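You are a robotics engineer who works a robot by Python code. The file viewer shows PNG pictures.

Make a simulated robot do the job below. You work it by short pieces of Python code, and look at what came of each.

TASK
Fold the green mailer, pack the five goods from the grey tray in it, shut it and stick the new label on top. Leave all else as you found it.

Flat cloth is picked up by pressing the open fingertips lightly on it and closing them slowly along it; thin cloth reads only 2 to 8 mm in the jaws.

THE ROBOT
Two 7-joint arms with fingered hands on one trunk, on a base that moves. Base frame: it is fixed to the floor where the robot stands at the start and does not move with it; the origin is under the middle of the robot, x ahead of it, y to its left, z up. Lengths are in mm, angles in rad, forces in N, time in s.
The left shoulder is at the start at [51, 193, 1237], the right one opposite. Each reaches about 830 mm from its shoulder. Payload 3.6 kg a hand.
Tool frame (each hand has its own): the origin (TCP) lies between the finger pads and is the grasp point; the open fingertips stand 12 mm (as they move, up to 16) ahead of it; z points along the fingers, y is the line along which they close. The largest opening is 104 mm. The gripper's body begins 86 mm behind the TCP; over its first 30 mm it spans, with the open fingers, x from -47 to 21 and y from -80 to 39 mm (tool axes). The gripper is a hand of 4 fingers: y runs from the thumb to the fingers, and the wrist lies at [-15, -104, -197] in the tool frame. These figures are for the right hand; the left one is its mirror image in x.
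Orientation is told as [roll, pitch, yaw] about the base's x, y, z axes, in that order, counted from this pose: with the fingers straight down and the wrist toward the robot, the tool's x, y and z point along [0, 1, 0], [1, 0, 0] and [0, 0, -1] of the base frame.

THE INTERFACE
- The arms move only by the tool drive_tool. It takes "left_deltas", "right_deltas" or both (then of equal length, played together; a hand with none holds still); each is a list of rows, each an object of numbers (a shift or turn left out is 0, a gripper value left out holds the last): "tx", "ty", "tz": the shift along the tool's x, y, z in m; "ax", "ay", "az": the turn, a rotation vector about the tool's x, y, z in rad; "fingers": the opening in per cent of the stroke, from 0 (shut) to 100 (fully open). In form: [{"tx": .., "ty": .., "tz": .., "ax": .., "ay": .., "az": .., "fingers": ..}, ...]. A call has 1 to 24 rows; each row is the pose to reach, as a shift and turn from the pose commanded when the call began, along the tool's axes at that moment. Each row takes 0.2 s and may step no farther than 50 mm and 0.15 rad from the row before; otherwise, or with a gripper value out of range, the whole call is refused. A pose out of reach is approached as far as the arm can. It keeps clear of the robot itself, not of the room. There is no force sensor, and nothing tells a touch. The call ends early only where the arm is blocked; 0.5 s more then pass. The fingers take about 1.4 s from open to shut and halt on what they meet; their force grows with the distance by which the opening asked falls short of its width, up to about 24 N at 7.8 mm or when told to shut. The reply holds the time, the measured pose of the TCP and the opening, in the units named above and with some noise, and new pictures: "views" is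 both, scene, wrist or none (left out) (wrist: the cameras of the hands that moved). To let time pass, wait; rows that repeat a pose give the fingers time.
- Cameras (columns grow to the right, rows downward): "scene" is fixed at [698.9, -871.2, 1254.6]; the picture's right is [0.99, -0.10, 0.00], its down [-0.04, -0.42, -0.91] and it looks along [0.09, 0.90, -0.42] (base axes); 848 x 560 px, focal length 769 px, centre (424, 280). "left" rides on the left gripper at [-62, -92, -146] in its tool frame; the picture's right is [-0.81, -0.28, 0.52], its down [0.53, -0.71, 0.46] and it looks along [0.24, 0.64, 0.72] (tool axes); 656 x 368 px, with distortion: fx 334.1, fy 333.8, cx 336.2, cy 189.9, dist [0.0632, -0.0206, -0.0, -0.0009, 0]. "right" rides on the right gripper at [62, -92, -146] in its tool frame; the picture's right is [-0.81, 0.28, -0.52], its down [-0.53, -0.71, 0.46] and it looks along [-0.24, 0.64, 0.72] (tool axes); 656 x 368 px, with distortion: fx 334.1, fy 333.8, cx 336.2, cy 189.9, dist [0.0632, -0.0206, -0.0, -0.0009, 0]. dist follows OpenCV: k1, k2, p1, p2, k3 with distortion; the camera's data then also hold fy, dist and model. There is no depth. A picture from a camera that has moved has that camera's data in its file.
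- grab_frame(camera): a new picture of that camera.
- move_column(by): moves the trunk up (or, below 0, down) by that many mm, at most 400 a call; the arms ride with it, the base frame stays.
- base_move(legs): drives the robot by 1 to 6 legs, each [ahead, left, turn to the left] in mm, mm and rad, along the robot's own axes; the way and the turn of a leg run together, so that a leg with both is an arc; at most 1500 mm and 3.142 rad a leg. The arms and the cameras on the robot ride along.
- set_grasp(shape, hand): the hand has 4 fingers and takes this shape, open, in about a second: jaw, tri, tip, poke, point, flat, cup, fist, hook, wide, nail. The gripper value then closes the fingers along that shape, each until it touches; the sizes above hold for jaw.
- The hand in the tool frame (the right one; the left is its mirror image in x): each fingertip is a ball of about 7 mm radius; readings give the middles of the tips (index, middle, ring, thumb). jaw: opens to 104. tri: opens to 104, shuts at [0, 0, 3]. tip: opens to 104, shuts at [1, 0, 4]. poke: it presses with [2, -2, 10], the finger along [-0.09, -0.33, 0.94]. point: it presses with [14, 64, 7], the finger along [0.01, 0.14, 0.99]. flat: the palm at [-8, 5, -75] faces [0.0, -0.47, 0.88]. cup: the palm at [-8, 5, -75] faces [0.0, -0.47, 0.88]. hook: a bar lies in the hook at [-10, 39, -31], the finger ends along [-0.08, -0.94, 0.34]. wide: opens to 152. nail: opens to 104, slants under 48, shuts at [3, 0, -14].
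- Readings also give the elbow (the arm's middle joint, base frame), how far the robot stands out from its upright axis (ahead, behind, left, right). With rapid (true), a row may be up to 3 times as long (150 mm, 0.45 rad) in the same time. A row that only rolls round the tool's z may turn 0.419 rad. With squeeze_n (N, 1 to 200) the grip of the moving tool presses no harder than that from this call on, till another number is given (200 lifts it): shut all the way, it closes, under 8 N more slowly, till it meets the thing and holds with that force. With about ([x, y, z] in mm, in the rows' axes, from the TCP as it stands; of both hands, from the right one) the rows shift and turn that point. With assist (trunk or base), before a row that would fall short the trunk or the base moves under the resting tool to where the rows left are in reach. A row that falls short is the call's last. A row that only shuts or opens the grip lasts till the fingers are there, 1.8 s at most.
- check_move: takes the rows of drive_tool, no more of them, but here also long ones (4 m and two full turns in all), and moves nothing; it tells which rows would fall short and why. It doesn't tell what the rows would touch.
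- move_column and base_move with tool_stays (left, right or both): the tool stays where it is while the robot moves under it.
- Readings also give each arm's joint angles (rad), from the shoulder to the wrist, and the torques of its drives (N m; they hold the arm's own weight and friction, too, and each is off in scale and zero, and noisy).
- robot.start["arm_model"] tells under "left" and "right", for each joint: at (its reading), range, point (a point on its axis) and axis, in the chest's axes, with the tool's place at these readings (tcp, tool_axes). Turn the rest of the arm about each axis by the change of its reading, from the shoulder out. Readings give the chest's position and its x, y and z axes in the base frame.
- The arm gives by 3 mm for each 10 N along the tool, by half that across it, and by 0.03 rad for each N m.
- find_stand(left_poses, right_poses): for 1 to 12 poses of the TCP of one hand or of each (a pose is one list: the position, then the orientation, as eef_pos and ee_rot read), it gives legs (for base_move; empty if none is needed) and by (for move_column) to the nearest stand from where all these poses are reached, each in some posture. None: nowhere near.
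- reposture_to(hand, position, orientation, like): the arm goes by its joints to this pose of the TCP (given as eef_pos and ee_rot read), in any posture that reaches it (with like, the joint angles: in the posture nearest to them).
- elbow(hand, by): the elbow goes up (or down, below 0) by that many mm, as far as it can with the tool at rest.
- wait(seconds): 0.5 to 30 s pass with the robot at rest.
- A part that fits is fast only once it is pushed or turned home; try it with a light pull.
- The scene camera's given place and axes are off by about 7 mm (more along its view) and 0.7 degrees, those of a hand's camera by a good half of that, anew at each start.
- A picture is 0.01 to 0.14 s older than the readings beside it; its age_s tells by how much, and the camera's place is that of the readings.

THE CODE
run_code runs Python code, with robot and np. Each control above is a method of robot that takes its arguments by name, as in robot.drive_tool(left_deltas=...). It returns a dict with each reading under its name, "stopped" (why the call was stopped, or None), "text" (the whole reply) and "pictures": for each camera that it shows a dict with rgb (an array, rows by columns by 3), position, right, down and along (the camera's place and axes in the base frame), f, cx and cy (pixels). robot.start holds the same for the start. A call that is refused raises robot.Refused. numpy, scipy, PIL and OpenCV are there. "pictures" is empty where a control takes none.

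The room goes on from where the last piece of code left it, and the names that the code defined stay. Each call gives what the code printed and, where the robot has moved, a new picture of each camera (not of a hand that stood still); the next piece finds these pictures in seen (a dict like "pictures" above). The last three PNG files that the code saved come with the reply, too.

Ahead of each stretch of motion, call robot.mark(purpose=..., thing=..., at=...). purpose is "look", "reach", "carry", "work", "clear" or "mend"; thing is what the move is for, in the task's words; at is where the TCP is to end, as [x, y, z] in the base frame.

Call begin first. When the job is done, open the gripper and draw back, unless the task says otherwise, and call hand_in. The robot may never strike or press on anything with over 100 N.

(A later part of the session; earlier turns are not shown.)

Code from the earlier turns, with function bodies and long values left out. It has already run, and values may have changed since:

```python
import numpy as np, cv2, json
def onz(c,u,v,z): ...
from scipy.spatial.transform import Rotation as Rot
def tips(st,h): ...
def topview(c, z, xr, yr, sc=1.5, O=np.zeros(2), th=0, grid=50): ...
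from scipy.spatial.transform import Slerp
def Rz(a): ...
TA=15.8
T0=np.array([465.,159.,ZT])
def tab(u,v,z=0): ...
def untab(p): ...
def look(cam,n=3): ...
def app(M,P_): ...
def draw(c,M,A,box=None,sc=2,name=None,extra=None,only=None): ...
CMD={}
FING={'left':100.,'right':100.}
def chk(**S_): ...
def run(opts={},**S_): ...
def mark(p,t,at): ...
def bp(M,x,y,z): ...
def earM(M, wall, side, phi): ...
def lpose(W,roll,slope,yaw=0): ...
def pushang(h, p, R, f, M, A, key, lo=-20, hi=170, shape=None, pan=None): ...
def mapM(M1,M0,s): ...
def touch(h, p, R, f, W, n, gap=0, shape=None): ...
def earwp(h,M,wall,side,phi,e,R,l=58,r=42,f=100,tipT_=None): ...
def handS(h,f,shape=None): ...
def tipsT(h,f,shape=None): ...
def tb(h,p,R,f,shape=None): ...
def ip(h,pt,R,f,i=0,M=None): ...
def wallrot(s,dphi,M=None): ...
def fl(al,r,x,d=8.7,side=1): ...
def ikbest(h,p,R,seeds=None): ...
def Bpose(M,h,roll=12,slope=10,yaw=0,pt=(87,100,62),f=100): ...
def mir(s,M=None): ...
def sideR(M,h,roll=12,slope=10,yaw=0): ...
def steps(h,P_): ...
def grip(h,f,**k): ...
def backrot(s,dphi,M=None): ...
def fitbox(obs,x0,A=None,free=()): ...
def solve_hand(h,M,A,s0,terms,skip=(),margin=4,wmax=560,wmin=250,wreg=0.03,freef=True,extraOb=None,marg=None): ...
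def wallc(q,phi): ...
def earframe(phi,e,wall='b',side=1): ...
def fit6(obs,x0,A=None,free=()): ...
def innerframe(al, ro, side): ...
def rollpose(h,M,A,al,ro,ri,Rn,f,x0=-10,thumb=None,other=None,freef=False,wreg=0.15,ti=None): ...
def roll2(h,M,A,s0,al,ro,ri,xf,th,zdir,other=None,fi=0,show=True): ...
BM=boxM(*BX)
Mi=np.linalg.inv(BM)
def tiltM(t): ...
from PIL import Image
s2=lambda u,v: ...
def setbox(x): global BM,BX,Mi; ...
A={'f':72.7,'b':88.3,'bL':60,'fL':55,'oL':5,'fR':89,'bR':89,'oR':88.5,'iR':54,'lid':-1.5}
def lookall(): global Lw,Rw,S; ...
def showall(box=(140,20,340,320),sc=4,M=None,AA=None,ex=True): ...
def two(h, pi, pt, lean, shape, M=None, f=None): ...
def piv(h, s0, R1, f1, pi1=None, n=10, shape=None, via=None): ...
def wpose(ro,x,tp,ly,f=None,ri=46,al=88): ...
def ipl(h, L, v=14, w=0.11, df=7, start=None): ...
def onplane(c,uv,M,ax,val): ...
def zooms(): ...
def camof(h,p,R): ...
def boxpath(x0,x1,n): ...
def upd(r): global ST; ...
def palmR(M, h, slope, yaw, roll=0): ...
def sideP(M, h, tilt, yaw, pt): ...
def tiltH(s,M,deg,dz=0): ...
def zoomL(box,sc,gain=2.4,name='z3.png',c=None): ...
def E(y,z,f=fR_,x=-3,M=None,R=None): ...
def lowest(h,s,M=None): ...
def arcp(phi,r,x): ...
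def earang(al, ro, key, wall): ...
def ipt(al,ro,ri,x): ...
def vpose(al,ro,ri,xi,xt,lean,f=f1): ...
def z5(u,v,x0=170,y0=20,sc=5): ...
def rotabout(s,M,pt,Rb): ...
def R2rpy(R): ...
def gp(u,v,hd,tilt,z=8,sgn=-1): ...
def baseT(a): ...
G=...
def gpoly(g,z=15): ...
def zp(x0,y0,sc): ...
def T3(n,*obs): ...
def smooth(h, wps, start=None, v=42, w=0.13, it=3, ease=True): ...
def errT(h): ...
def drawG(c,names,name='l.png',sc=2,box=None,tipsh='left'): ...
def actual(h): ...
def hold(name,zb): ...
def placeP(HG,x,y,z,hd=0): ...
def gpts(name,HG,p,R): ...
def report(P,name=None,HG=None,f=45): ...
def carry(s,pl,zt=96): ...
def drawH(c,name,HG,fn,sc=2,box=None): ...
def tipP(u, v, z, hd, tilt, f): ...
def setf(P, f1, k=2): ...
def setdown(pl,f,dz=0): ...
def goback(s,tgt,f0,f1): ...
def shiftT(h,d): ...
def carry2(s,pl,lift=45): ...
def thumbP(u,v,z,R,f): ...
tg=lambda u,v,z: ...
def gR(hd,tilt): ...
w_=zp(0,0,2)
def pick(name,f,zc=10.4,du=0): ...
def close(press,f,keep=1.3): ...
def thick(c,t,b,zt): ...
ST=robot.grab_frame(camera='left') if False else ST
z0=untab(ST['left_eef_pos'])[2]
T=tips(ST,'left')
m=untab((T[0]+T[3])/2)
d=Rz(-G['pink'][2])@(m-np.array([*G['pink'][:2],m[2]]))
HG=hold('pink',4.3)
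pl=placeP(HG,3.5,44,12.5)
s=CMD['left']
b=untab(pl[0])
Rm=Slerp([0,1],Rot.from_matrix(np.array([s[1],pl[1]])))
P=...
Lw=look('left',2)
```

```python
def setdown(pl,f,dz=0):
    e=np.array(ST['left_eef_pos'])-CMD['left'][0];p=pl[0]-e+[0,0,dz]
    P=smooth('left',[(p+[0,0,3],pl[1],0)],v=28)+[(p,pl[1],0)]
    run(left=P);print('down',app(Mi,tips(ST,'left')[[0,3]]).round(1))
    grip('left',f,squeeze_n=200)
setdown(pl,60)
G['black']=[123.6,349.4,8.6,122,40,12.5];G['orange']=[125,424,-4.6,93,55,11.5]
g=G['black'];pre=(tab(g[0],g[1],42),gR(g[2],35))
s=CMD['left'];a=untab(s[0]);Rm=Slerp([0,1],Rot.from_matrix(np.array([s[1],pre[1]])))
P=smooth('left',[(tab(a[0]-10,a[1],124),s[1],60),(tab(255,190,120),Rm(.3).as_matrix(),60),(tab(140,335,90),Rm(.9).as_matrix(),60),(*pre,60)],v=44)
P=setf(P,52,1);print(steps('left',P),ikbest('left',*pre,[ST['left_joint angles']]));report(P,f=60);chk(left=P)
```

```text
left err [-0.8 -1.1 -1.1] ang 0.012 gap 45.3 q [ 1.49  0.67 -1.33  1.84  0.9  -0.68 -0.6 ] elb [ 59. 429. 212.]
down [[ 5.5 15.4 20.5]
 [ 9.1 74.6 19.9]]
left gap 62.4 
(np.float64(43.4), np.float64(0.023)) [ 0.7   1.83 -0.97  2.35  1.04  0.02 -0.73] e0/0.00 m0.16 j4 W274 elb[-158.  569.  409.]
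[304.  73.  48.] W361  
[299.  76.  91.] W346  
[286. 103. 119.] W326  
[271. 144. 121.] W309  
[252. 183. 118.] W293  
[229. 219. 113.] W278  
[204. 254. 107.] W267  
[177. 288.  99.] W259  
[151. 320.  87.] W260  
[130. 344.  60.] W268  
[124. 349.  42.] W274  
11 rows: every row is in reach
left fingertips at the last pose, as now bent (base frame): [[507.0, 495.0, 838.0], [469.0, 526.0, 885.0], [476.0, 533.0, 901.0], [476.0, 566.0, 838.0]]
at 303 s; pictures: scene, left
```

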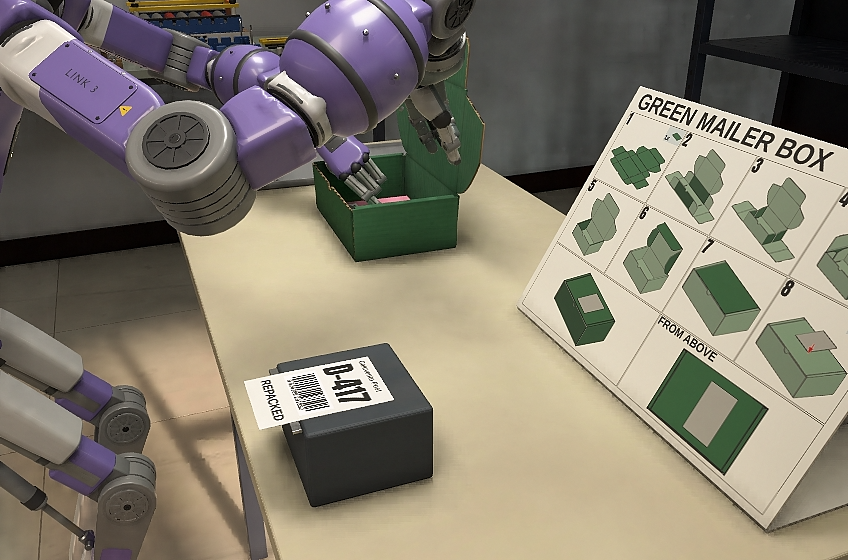

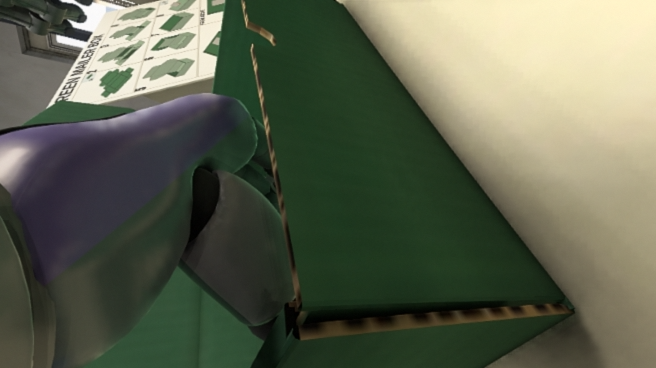

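```python
mark('reach','black pack (watch strap)',pre[0])
run(left=P)
Lw=look('left',3);drawG(Lw,['black','orange'])
Rw=look('right',2);draw(Rw,BM,A,(160,0,460,240),4,'r.png',only=('base',))
```

```text
left err [ 0.9  2.1 -0.3] ang 0.014 gap 54.1 q [ 1.29  1.78 -1.47  2.33  1.81 -0.15 -1.54] elb [-185.  572.  378.]
at 306 s; pictures: scene, left, l.png, r.png
```

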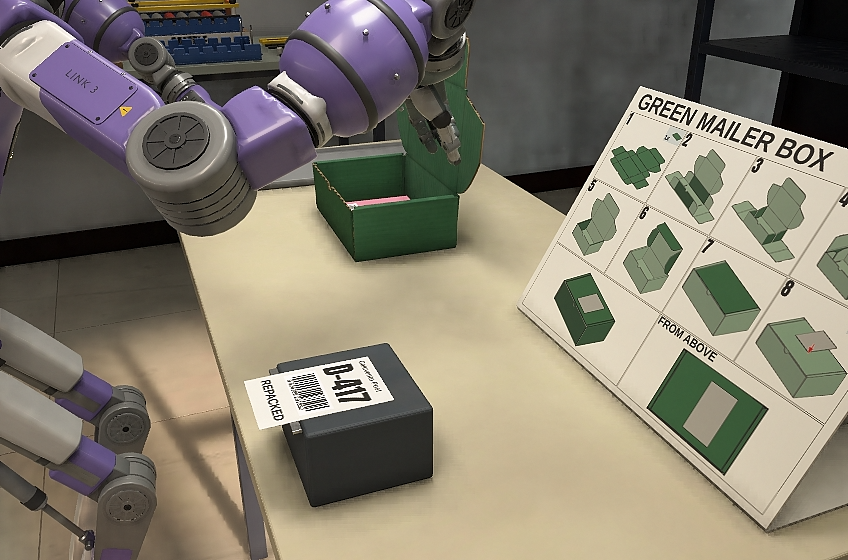

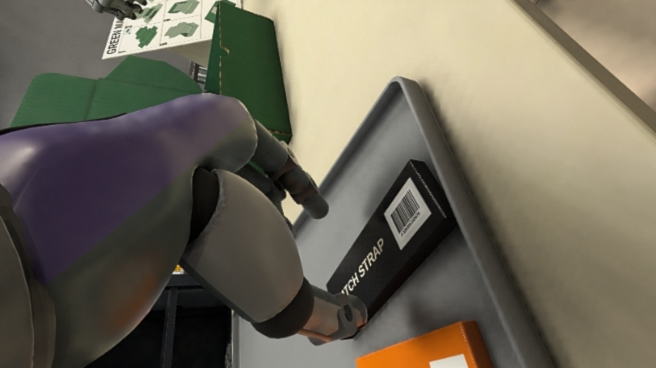

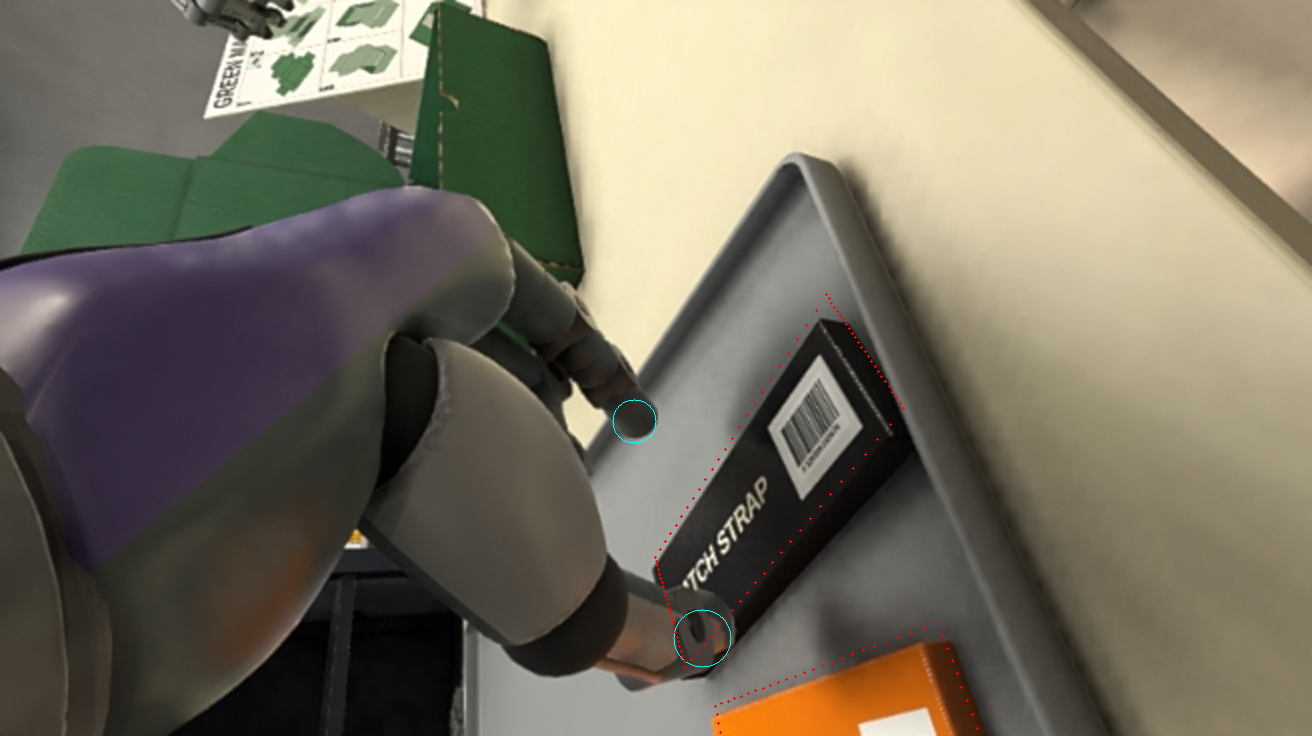

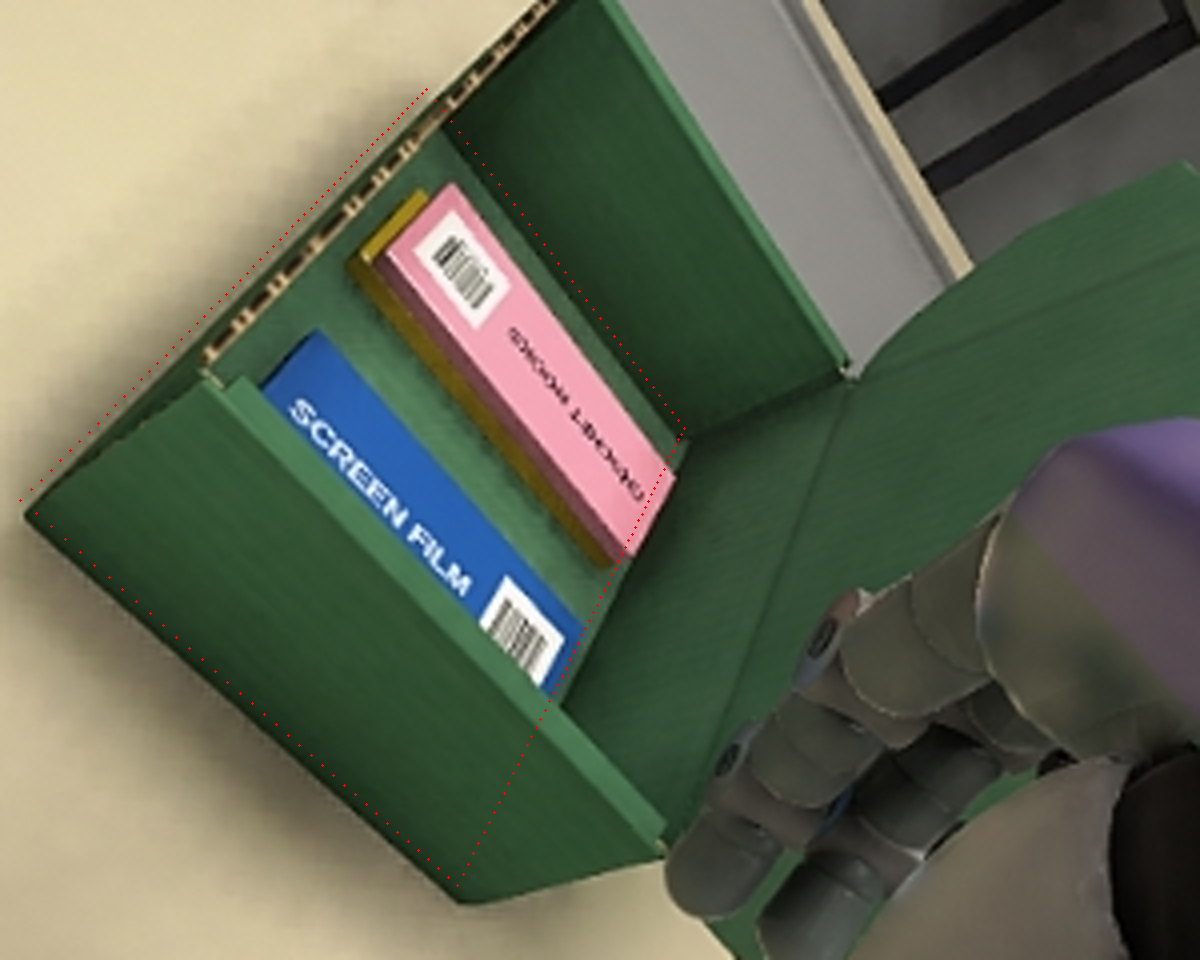

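```python
Lb=Lw
pts=[untab(onz(Lb,*w_(*q),T0[2]+12.5)) for q in ((820,320),(893,433),(655,567))];print(np.round(pts,1))
print('orange',[untab(onz(Lb,*w_(*q),T0[2]+11.5)).round(1) for q in ((921,644),(712,718))])
d=pts[2]-pts[0];c=(pts[1]+pts[2])/2;G['black']=[c[0],c[1],np.degrees(np.arctan2(d[1],d[0])),np.linalg.norm(d),np.linalg.norm(pts[1]-pts[0]),12.5];print(G['black'])
pr=pick('black',52,zc=9.3,du=0)
```

```text
[[ 71.4 324.7  12.5]
 [ 65.6 363.   12.5]
 [188.3 341.9  12.5]]
orange [array([ 82.7, 402.4,  11.5]), array([172.7, 395.3,  11.5])]
[np.float64(126.95151858995469), np.float64(352.43785197589443), np.float64(8.392003168107093), np.float64(118.08530622657545), np.float64(38.71450001735316), 12.5]
left err [-0.2  0.1  2.6] ang 0.013 gap 53.6 q [ 1.25  1.72 -1.51  2.28  1.77 -0.09 -1.56] elb [-173.  574.  365.]
press 2.9 [array([130.8, 316.1,  12.7]), array([123. , 385.2,  13.1])]
at 307 s; pictures: scene, left
```

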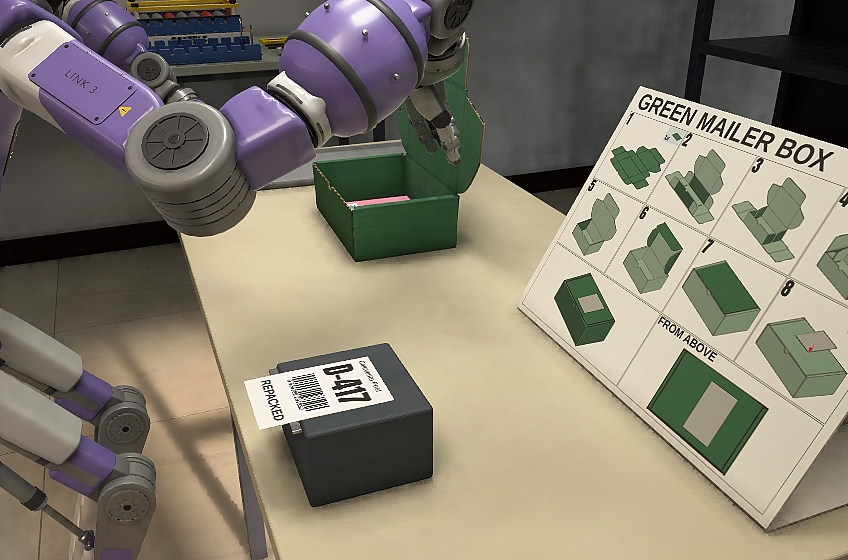

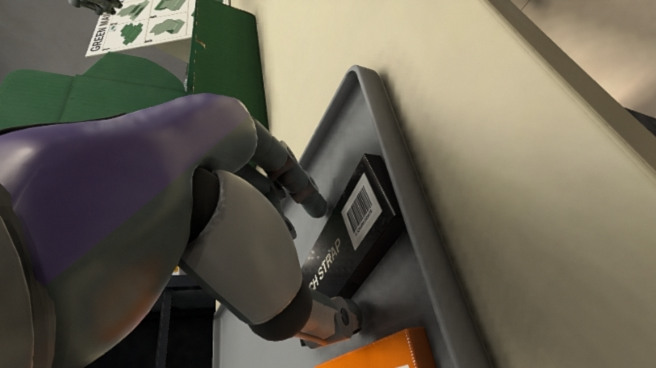

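```python
def close2(name,press,w):
    s=CMD['left'];dz=press-1.2;f=FING['left']
    run(dict(squeeze_n=6),left=[(s[0]+[0,0,dz*.4],s[1],f-8),(s[0]+[0,0,dz*.8],s[1],0),(s[0]+[0,0,dz],s[1],0)])
    g0=ST['left_finger_gap'];print([untab(t).round(1) for t in tips(ST,'left')[[0,3]]])
    if g0>w-1:
        grip('left',0);g0=ST['left_finger_gap']
    return g0
def liftcheck(name):
    global HG
    T=tips(ST,'left');m=untab((T[0]+T[3])/2);g=G[name];d=Rz(-g[2])@(m-np.array([*g[:2],m[2]]));print('offset',d.round(1))
    g[:2]=(np.array([*g[:2],0])+Rz(g[2])@[0,d[1],0])[:2];HG=hold(name,4.3);s=CMD['left']
    run(left=[(s[0]+[0,0,z],s[1],0) for z in (4,11,19,27)]);return ST['left_finger_gap']
g0=close2('black',pr,38.7)
if g0<38.5:
    mark('carry','black pack (watch strap)',bp(BM,5,44,33))
    g1=liftcheck('black');print(g0,g1)
Lw=look('left',2);drawH(Lw,'black',HG,'l.png',4,(260,80,500,368))
```

```text
left err [ 0.5 -1.   1. ] ang 0.013 gap 36.7 q [ 1.25  1.72 -1.51  2.28  1.76 -0.09 -1.55] elb [-173.  574.  365.]
[array([130.9, 324. ,  13. ]), array([124.6, 375. ,  12.7])]
offset [ 0.4 -3.   0. ]
left err [ 0.7 -0.6 -0.2] ang 0.014 gap 36.9 q [ 1.34  1.77 -1.52  2.33  1.76 -0.16 -1.49] elb [-188.  571.  374.]
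36.7 36.9
at 309 s; pictures: scene, left, l.png
```

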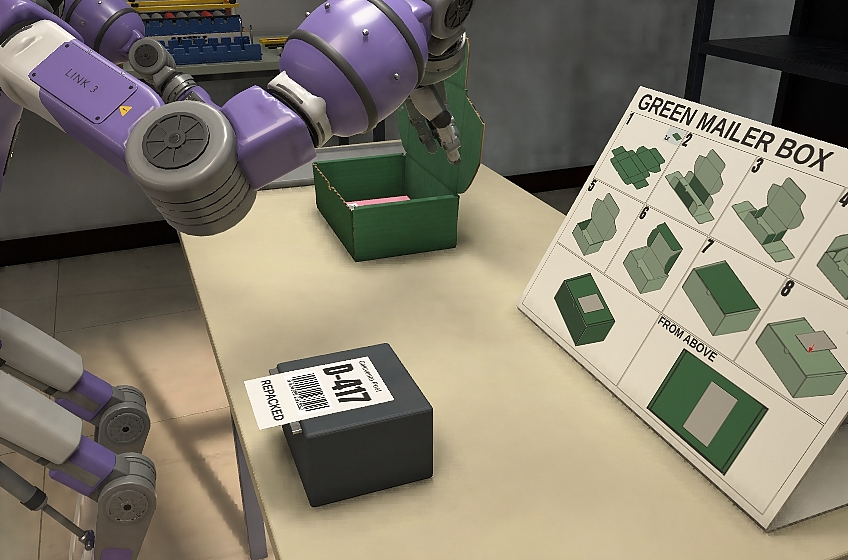

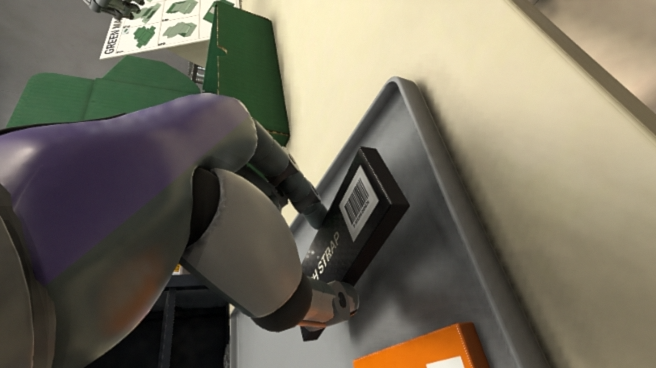

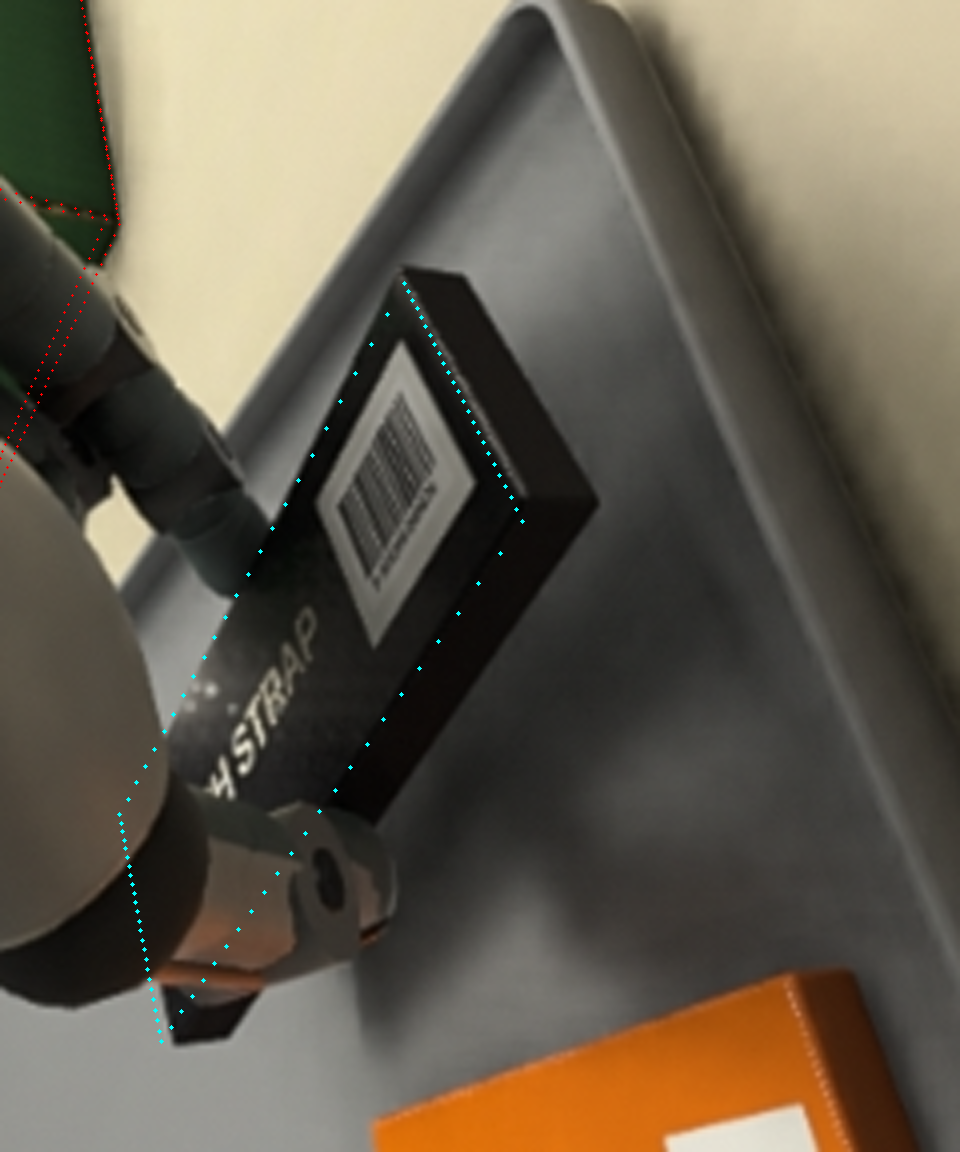

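```python
pl=placeP(HG,5,44,20.2)
s=CMD['left'];a=untab(s[0]);b=untab(pl[0]);Rm=Slerp([0,1],Rot.from_matrix(np.array([s[1],pl[1]])))
P=smooth('left',[(tab(150,330,100),Rm(.2).as_matrix(),0),(tab(250,215,120),Rm(.75).as_matrix(),0),(tab(b[0]-12,135,121),pl[1],0),(tab(b[0]-3,b[1]+1,118),pl[1],0),(tab(b[0],b[1],68),pl[1],0)],v=41)
print(steps('left',P));report(P+[(*pl,0)],'black',HG,f=40)
run(left=P)
if ST['left_finger_gap']>33:
    setdown(pl,52)
Rw=look('right',2);draw(Rw,BM,A,(160,0,460,240),4,'r.png',only=('base',))
```

```text
(np.float64(40.7), np.float64(0.026))
[133. 343.  61.] W270   | 
[153. 325.  90.] W266   | 
[179. 297. 104.] W268   | 
[205. 267. 111.] W276   | 
[231. 235. 116.] W289   | 
[254. 203. 119.] W304   | 
[274. 167. 121.] W320   | 
[290. 130. 120.] W334   | 
[298.  90. 118.] W343   | 
[302.  71.  86.] W354   | 
[303.  70.  68.] W358   | 
[303.  70.  32.] W368   | 
left err [-1.5 -0.7 -1.9] ang 0.017 gap 36.6 q [ 1.56  0.68 -1.29  1.9   1.   -0.78 -0.59] elb [ 66. 435. 228.]
left err [-0.8 -1.4  0.2] ang 0.017 gap 36.2 q [ 1.51  0.67 -1.31  1.85  0.96 -0.72 -0.62] elb [ 63. 434. 215.]
down [[ 4.7 16.6 30.5]
 [ 6.8 67.1 31.7]]
left gap 54.1
at 314 s; pictures: scene, left, r.png
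```

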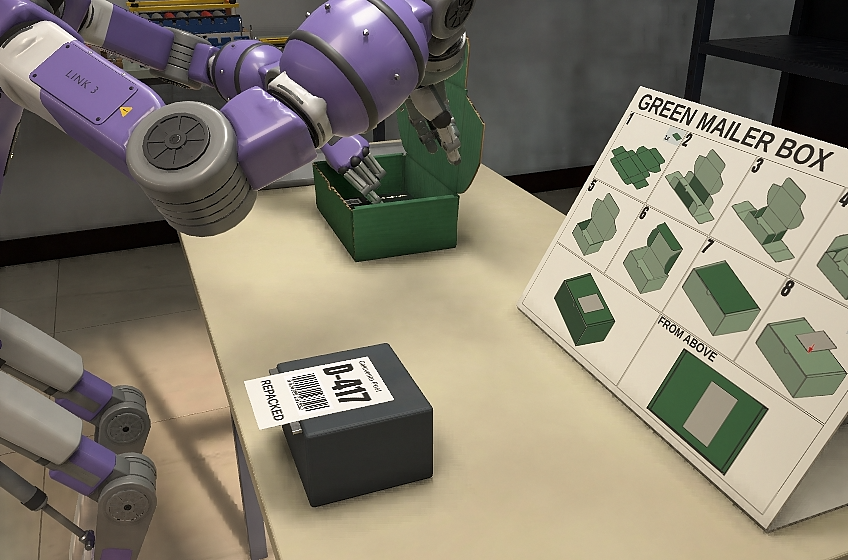

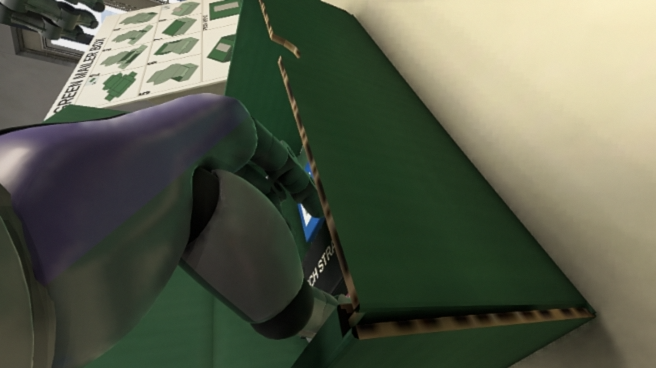

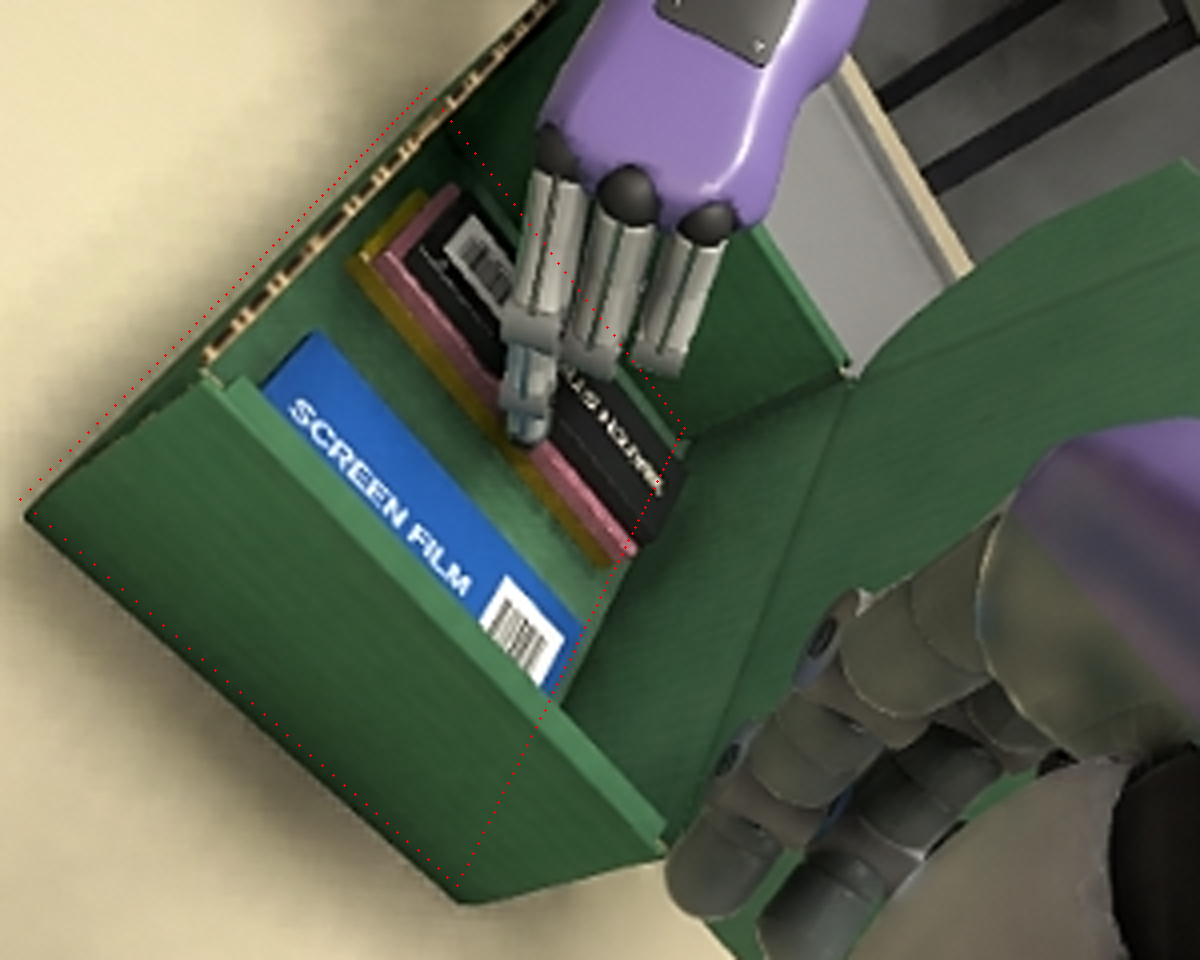

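```python
G['orange']=[129.9,426,-4.5,90.5,55,11.5]
Ro=gR(-4.5,35);pre=thumbP(133,451,36,Ro,64)
s=CMD['left'];a=untab(s[0]);Rm=Slerp([0,1],Rot.from_matrix(np.array([s[1],Ro])))
P=smooth('left',[(tab(a[0]-10,a[1],126),s[1],52),(tab(258,200,120),Rm(.3).as_matrix(),52),(tab(145,390,90),Rm(.9).as_matrix(),52),(*pre[:2],52)],v=44)
P=setf(P,64,2);print(steps('left',P),ikbest('left',*pre[:2],[ST['left_joint angles']]))
mark('reach','orange pack (flower seeds)',pre[0])
run(left=P);print([untab(t).round(1) for t in tips(ST,'left')[[0,3]]])
Lw=look('left',4);drawG(Lw,['orange'],box=(260,80,530,368),sc=4)
Image.fromarray(topview(Lw,T0[2]+12,(40,200),(370,490),6,T0[:2],np.radians(TA),grid=10)).save('t1.png')
```

```text
(np.float64(43.4), np.float64(0.007)) [ 1.94  1.82 -1.96  2.05  2.36 -0.64 -2.29] e0/0.00 m0.46 j4 W365 elb[-214.  569.  346.]
left err [ 2.9  0.5 -2.9] ang 0.017 gap 66.9 q [ 1.42  1.78 -1.53  2.03  2.61 -0.58 -2.49] elb [-190.  571.  375.]
[array([129. , 370.8,  34. ]), array([136.5, 451.6,  32.6])]
at 317 s; pictures: scene, left, l.png, t1.png
```

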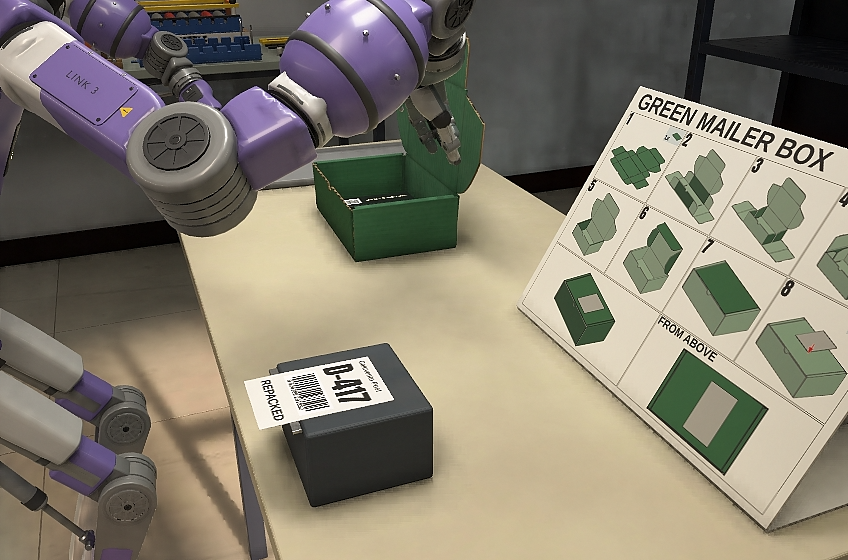

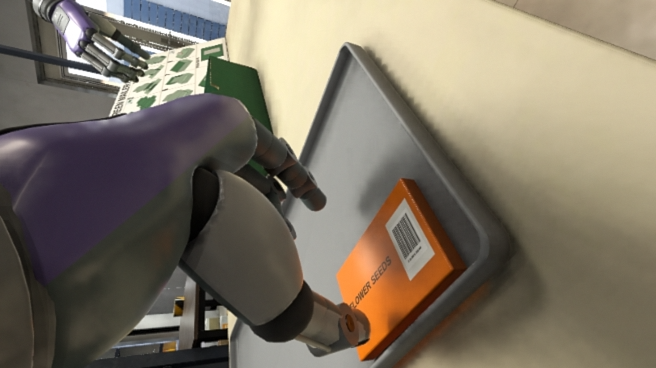

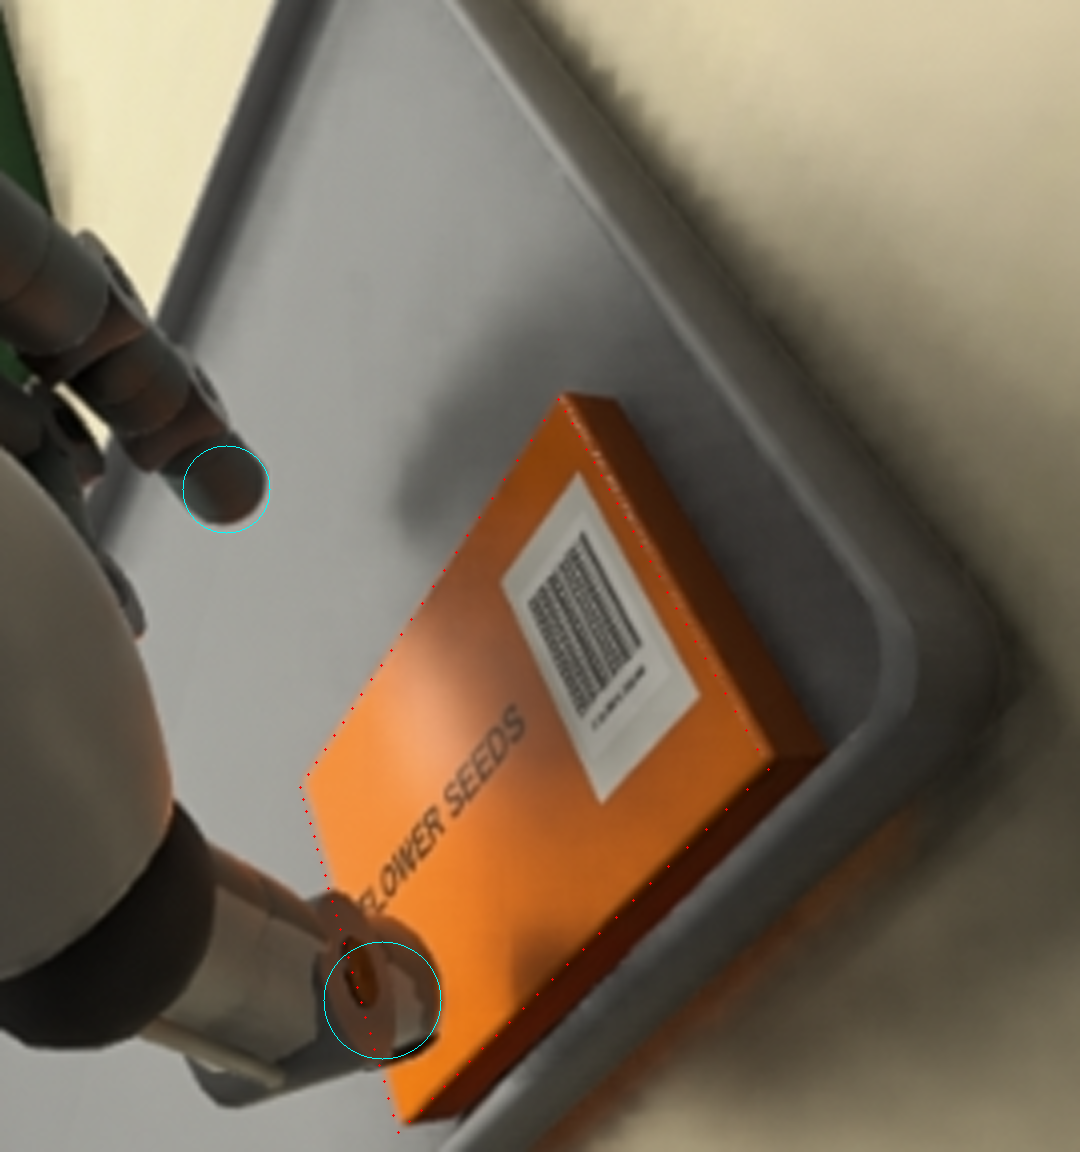

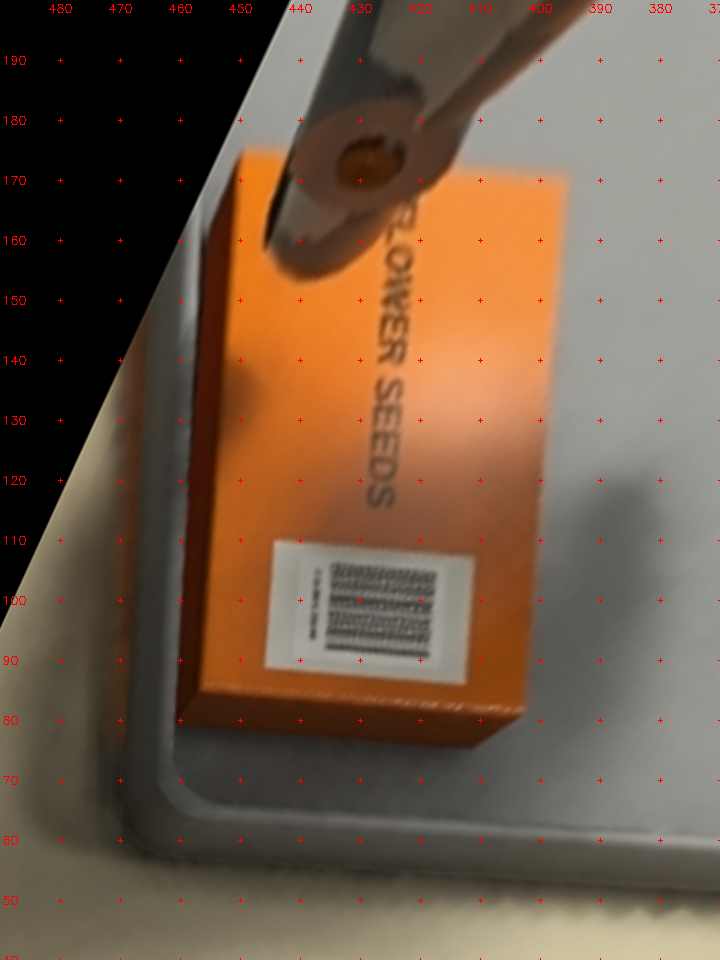

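```python
t0=untab(tips(ST,'left')[3]);R=CMD['left'][1]
tg=lambda u,v,z:(shiftT('left',np.array([u,v,z])-t0),R,64)
P=[tg(133,453.5,25),tg(132,454,20.5),tg(132,453.5,17.6),tg(131.7,449.5,17.3),tg(131.3,443.5,17.3),tg(130.8,437.5,17.3),tg(130.5,433,17.3)]
mark('work','orange pack (flower seeds)',P[-1][0])
run(left=P);print([untab(t).round(1) for t in tips(ST,'left')[[0,3]]])
Lw=look('left',4);drawG(Lw,['orange'],box=(260,80,530,368),sc=4)
Image.fromarray(topview(Lw,T0[2]+12,(40,200),(360,480),6,T0[:2],np.radians(TA),grid=10)).save('t1.png')
```

```text
left err [-0.7 -0.1 -0.3] ang 0.011 gap 68.8 q [ 1.39  1.76 -1.56  2.08  2.58 -0.49 -2.49] elb [-187.  573.  371.]
[array([119.4, 351.6,  21. ]), array([126.2, 433.8,  19.9])]
at 319 s; pictures: scene, left, l.png, t1.png
```

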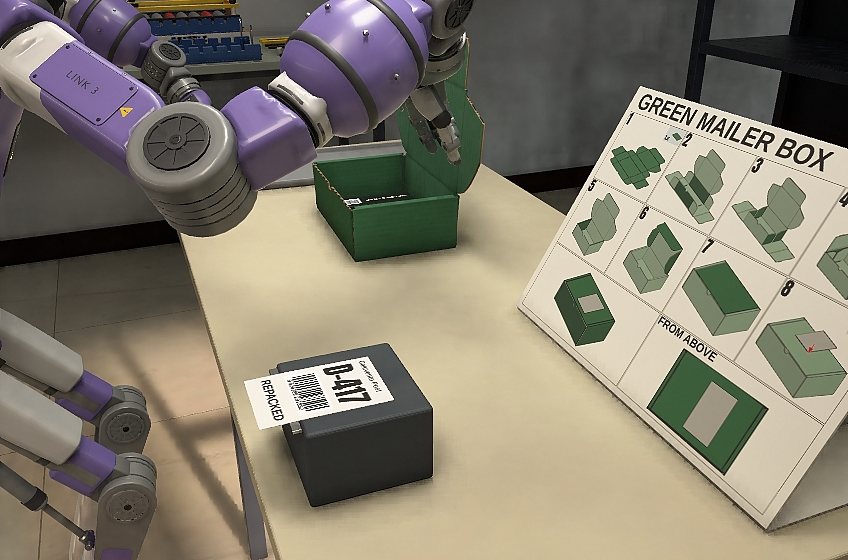

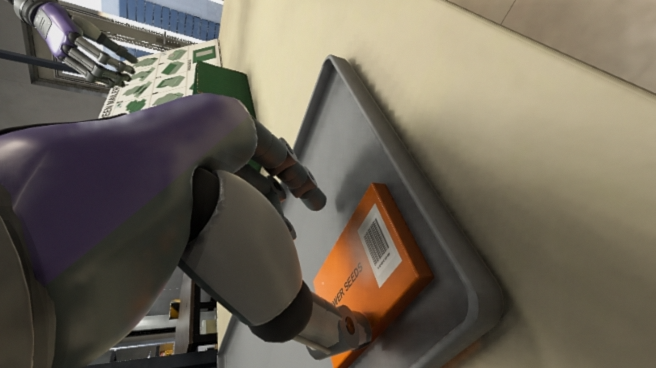

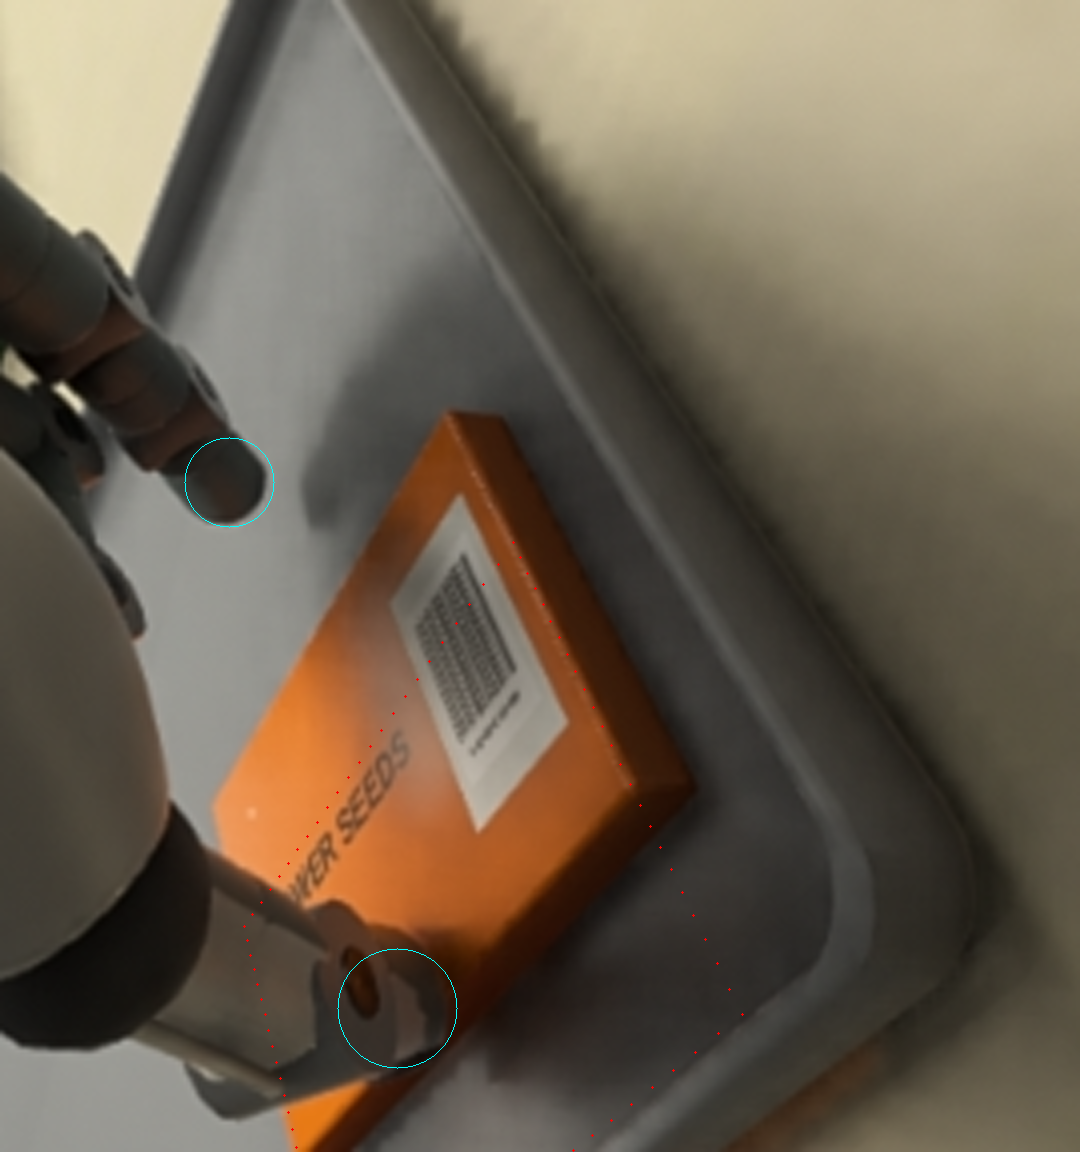

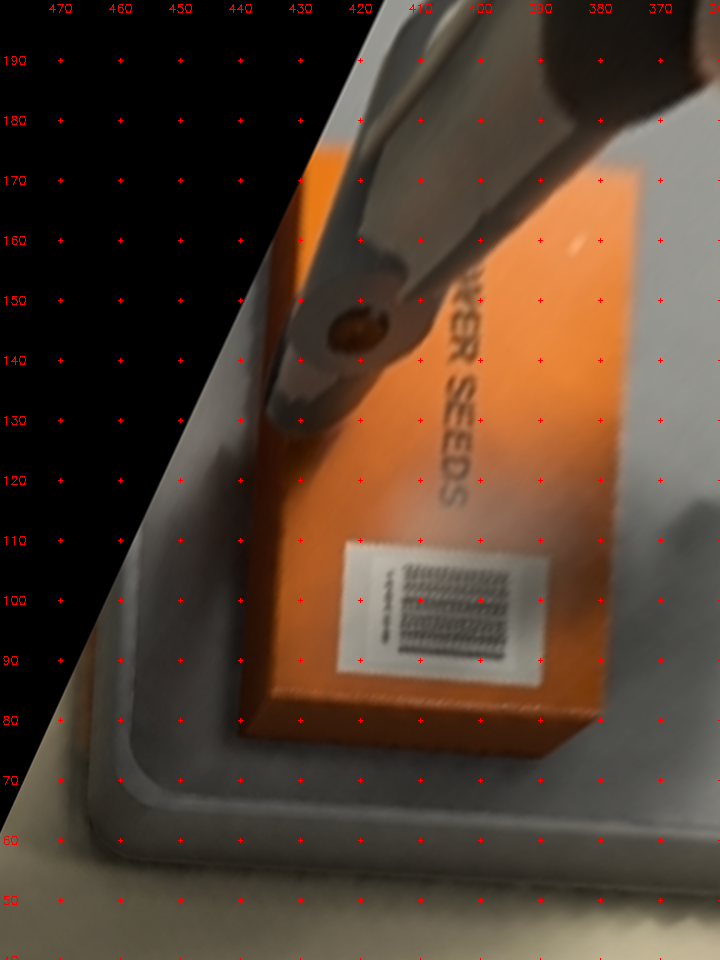

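```python
G['orange']=[128.5,404.2,-4.0,90.5,55.3,11.5]
T=tips(ST,'left');m=untab((T[0]+T[3])/2)-[0,0,2.2];R=gR(-4,35)
tg=lambda u,v,z:(shiftT('left',np.array([u,v,z])-m),R,64)
P=[tg(125,395,22.5),tg(128.5,403.5,21.5),tg(128.5,404.2,15),tg(128.5,404.2,9.6)]
mark('reach','orange pack (flower seeds)',P[-1][0])
run(left=P);print([untab(t).round(1) for t in tips(ST,'left')[[0,3]]])
T=tips(ST,'left');pr=untab((T[0]+T[3])/2)[2]-9.6;print(pr)
Lw=look('left',2);drawG(Lw,['orange'],box=(260,80,530,368),sc=4)
```

```text
left err [-0.2  0.1  0.2] ang 0.008 gap 67.2 q [ 1.4   1.74 -1.58  2.02  2.62 -0.51 -2.54] elb [-183.  573.  365.]
[array([125.9, 363.3,  12.7]), array([134. , 443.5,  13.6])]
3.5577346080792935
at 320 s; pictures: scene, left, l.png
```

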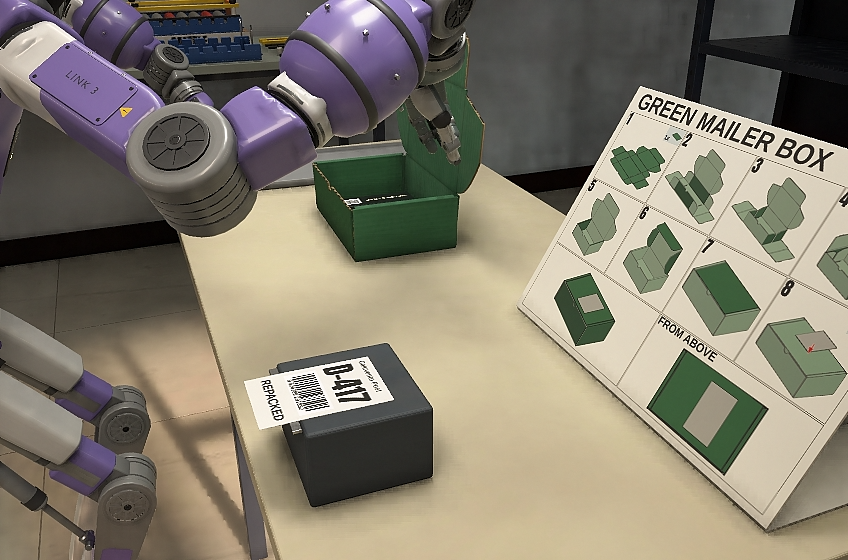

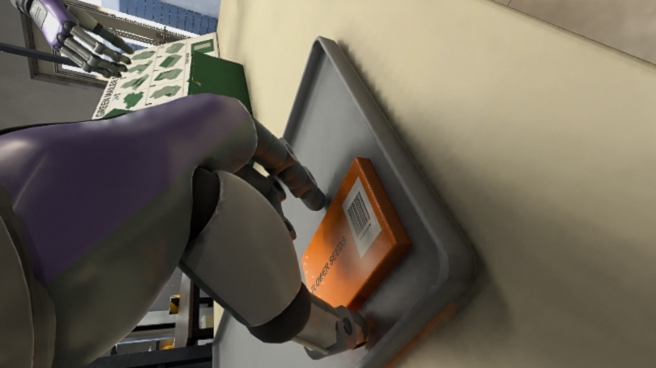

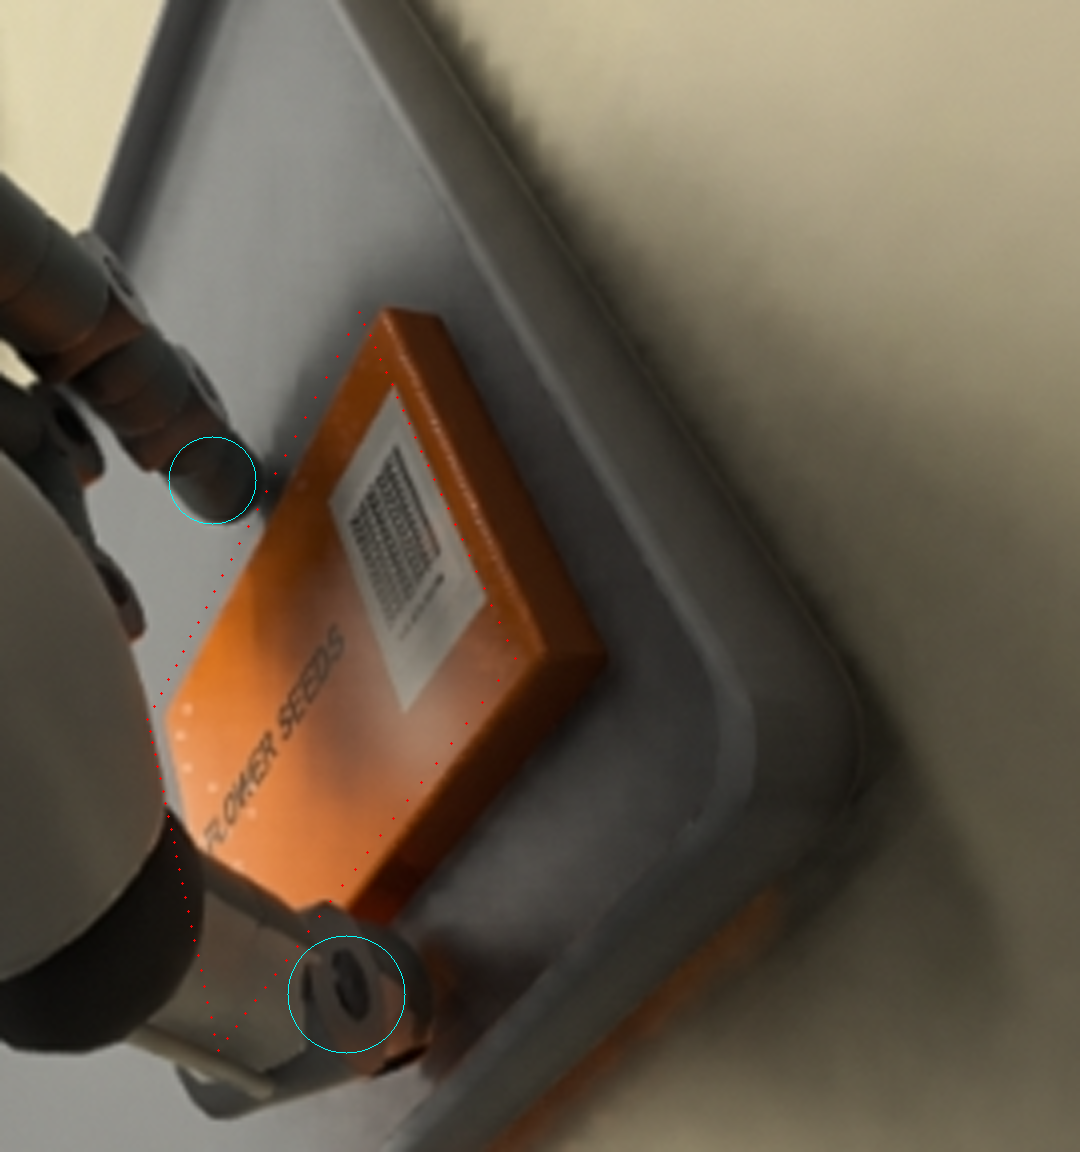

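```python
g0=close2('orange',2.9,55.3)
if g0<55:
    mark('carry','orange pack (flower seeds)',bp(BM,8,-40,24))
    g1=liftcheck('orange');print(g0,g1)
Lw=look('left',2);drawH(Lw,'orange',HG,'l.png',4,(260,80,530,368))
```

```text
left err [ 1.7 -0.2 -1. ] ang 0.013 gap 50.1 q [ 1.4   1.74 -1.58  2.02  2.62 -0.51 -2.53] elb [-180.  574.  367.]
[array([128.8, 371.2,  12.7]), array([135.2, 436.7,  13.7])]
offset [3.5 0.  0. ]
left err [ 2.  -0.9 -0.5] ang 0.013 gap 50.0 q [ 1.4   1.79 -1.5   2.07  2.57 -0.55 -2.44] elb [-191.  571.  380.]
50.1 50.0
at 323 s; pictures: scene, left, l.png
```

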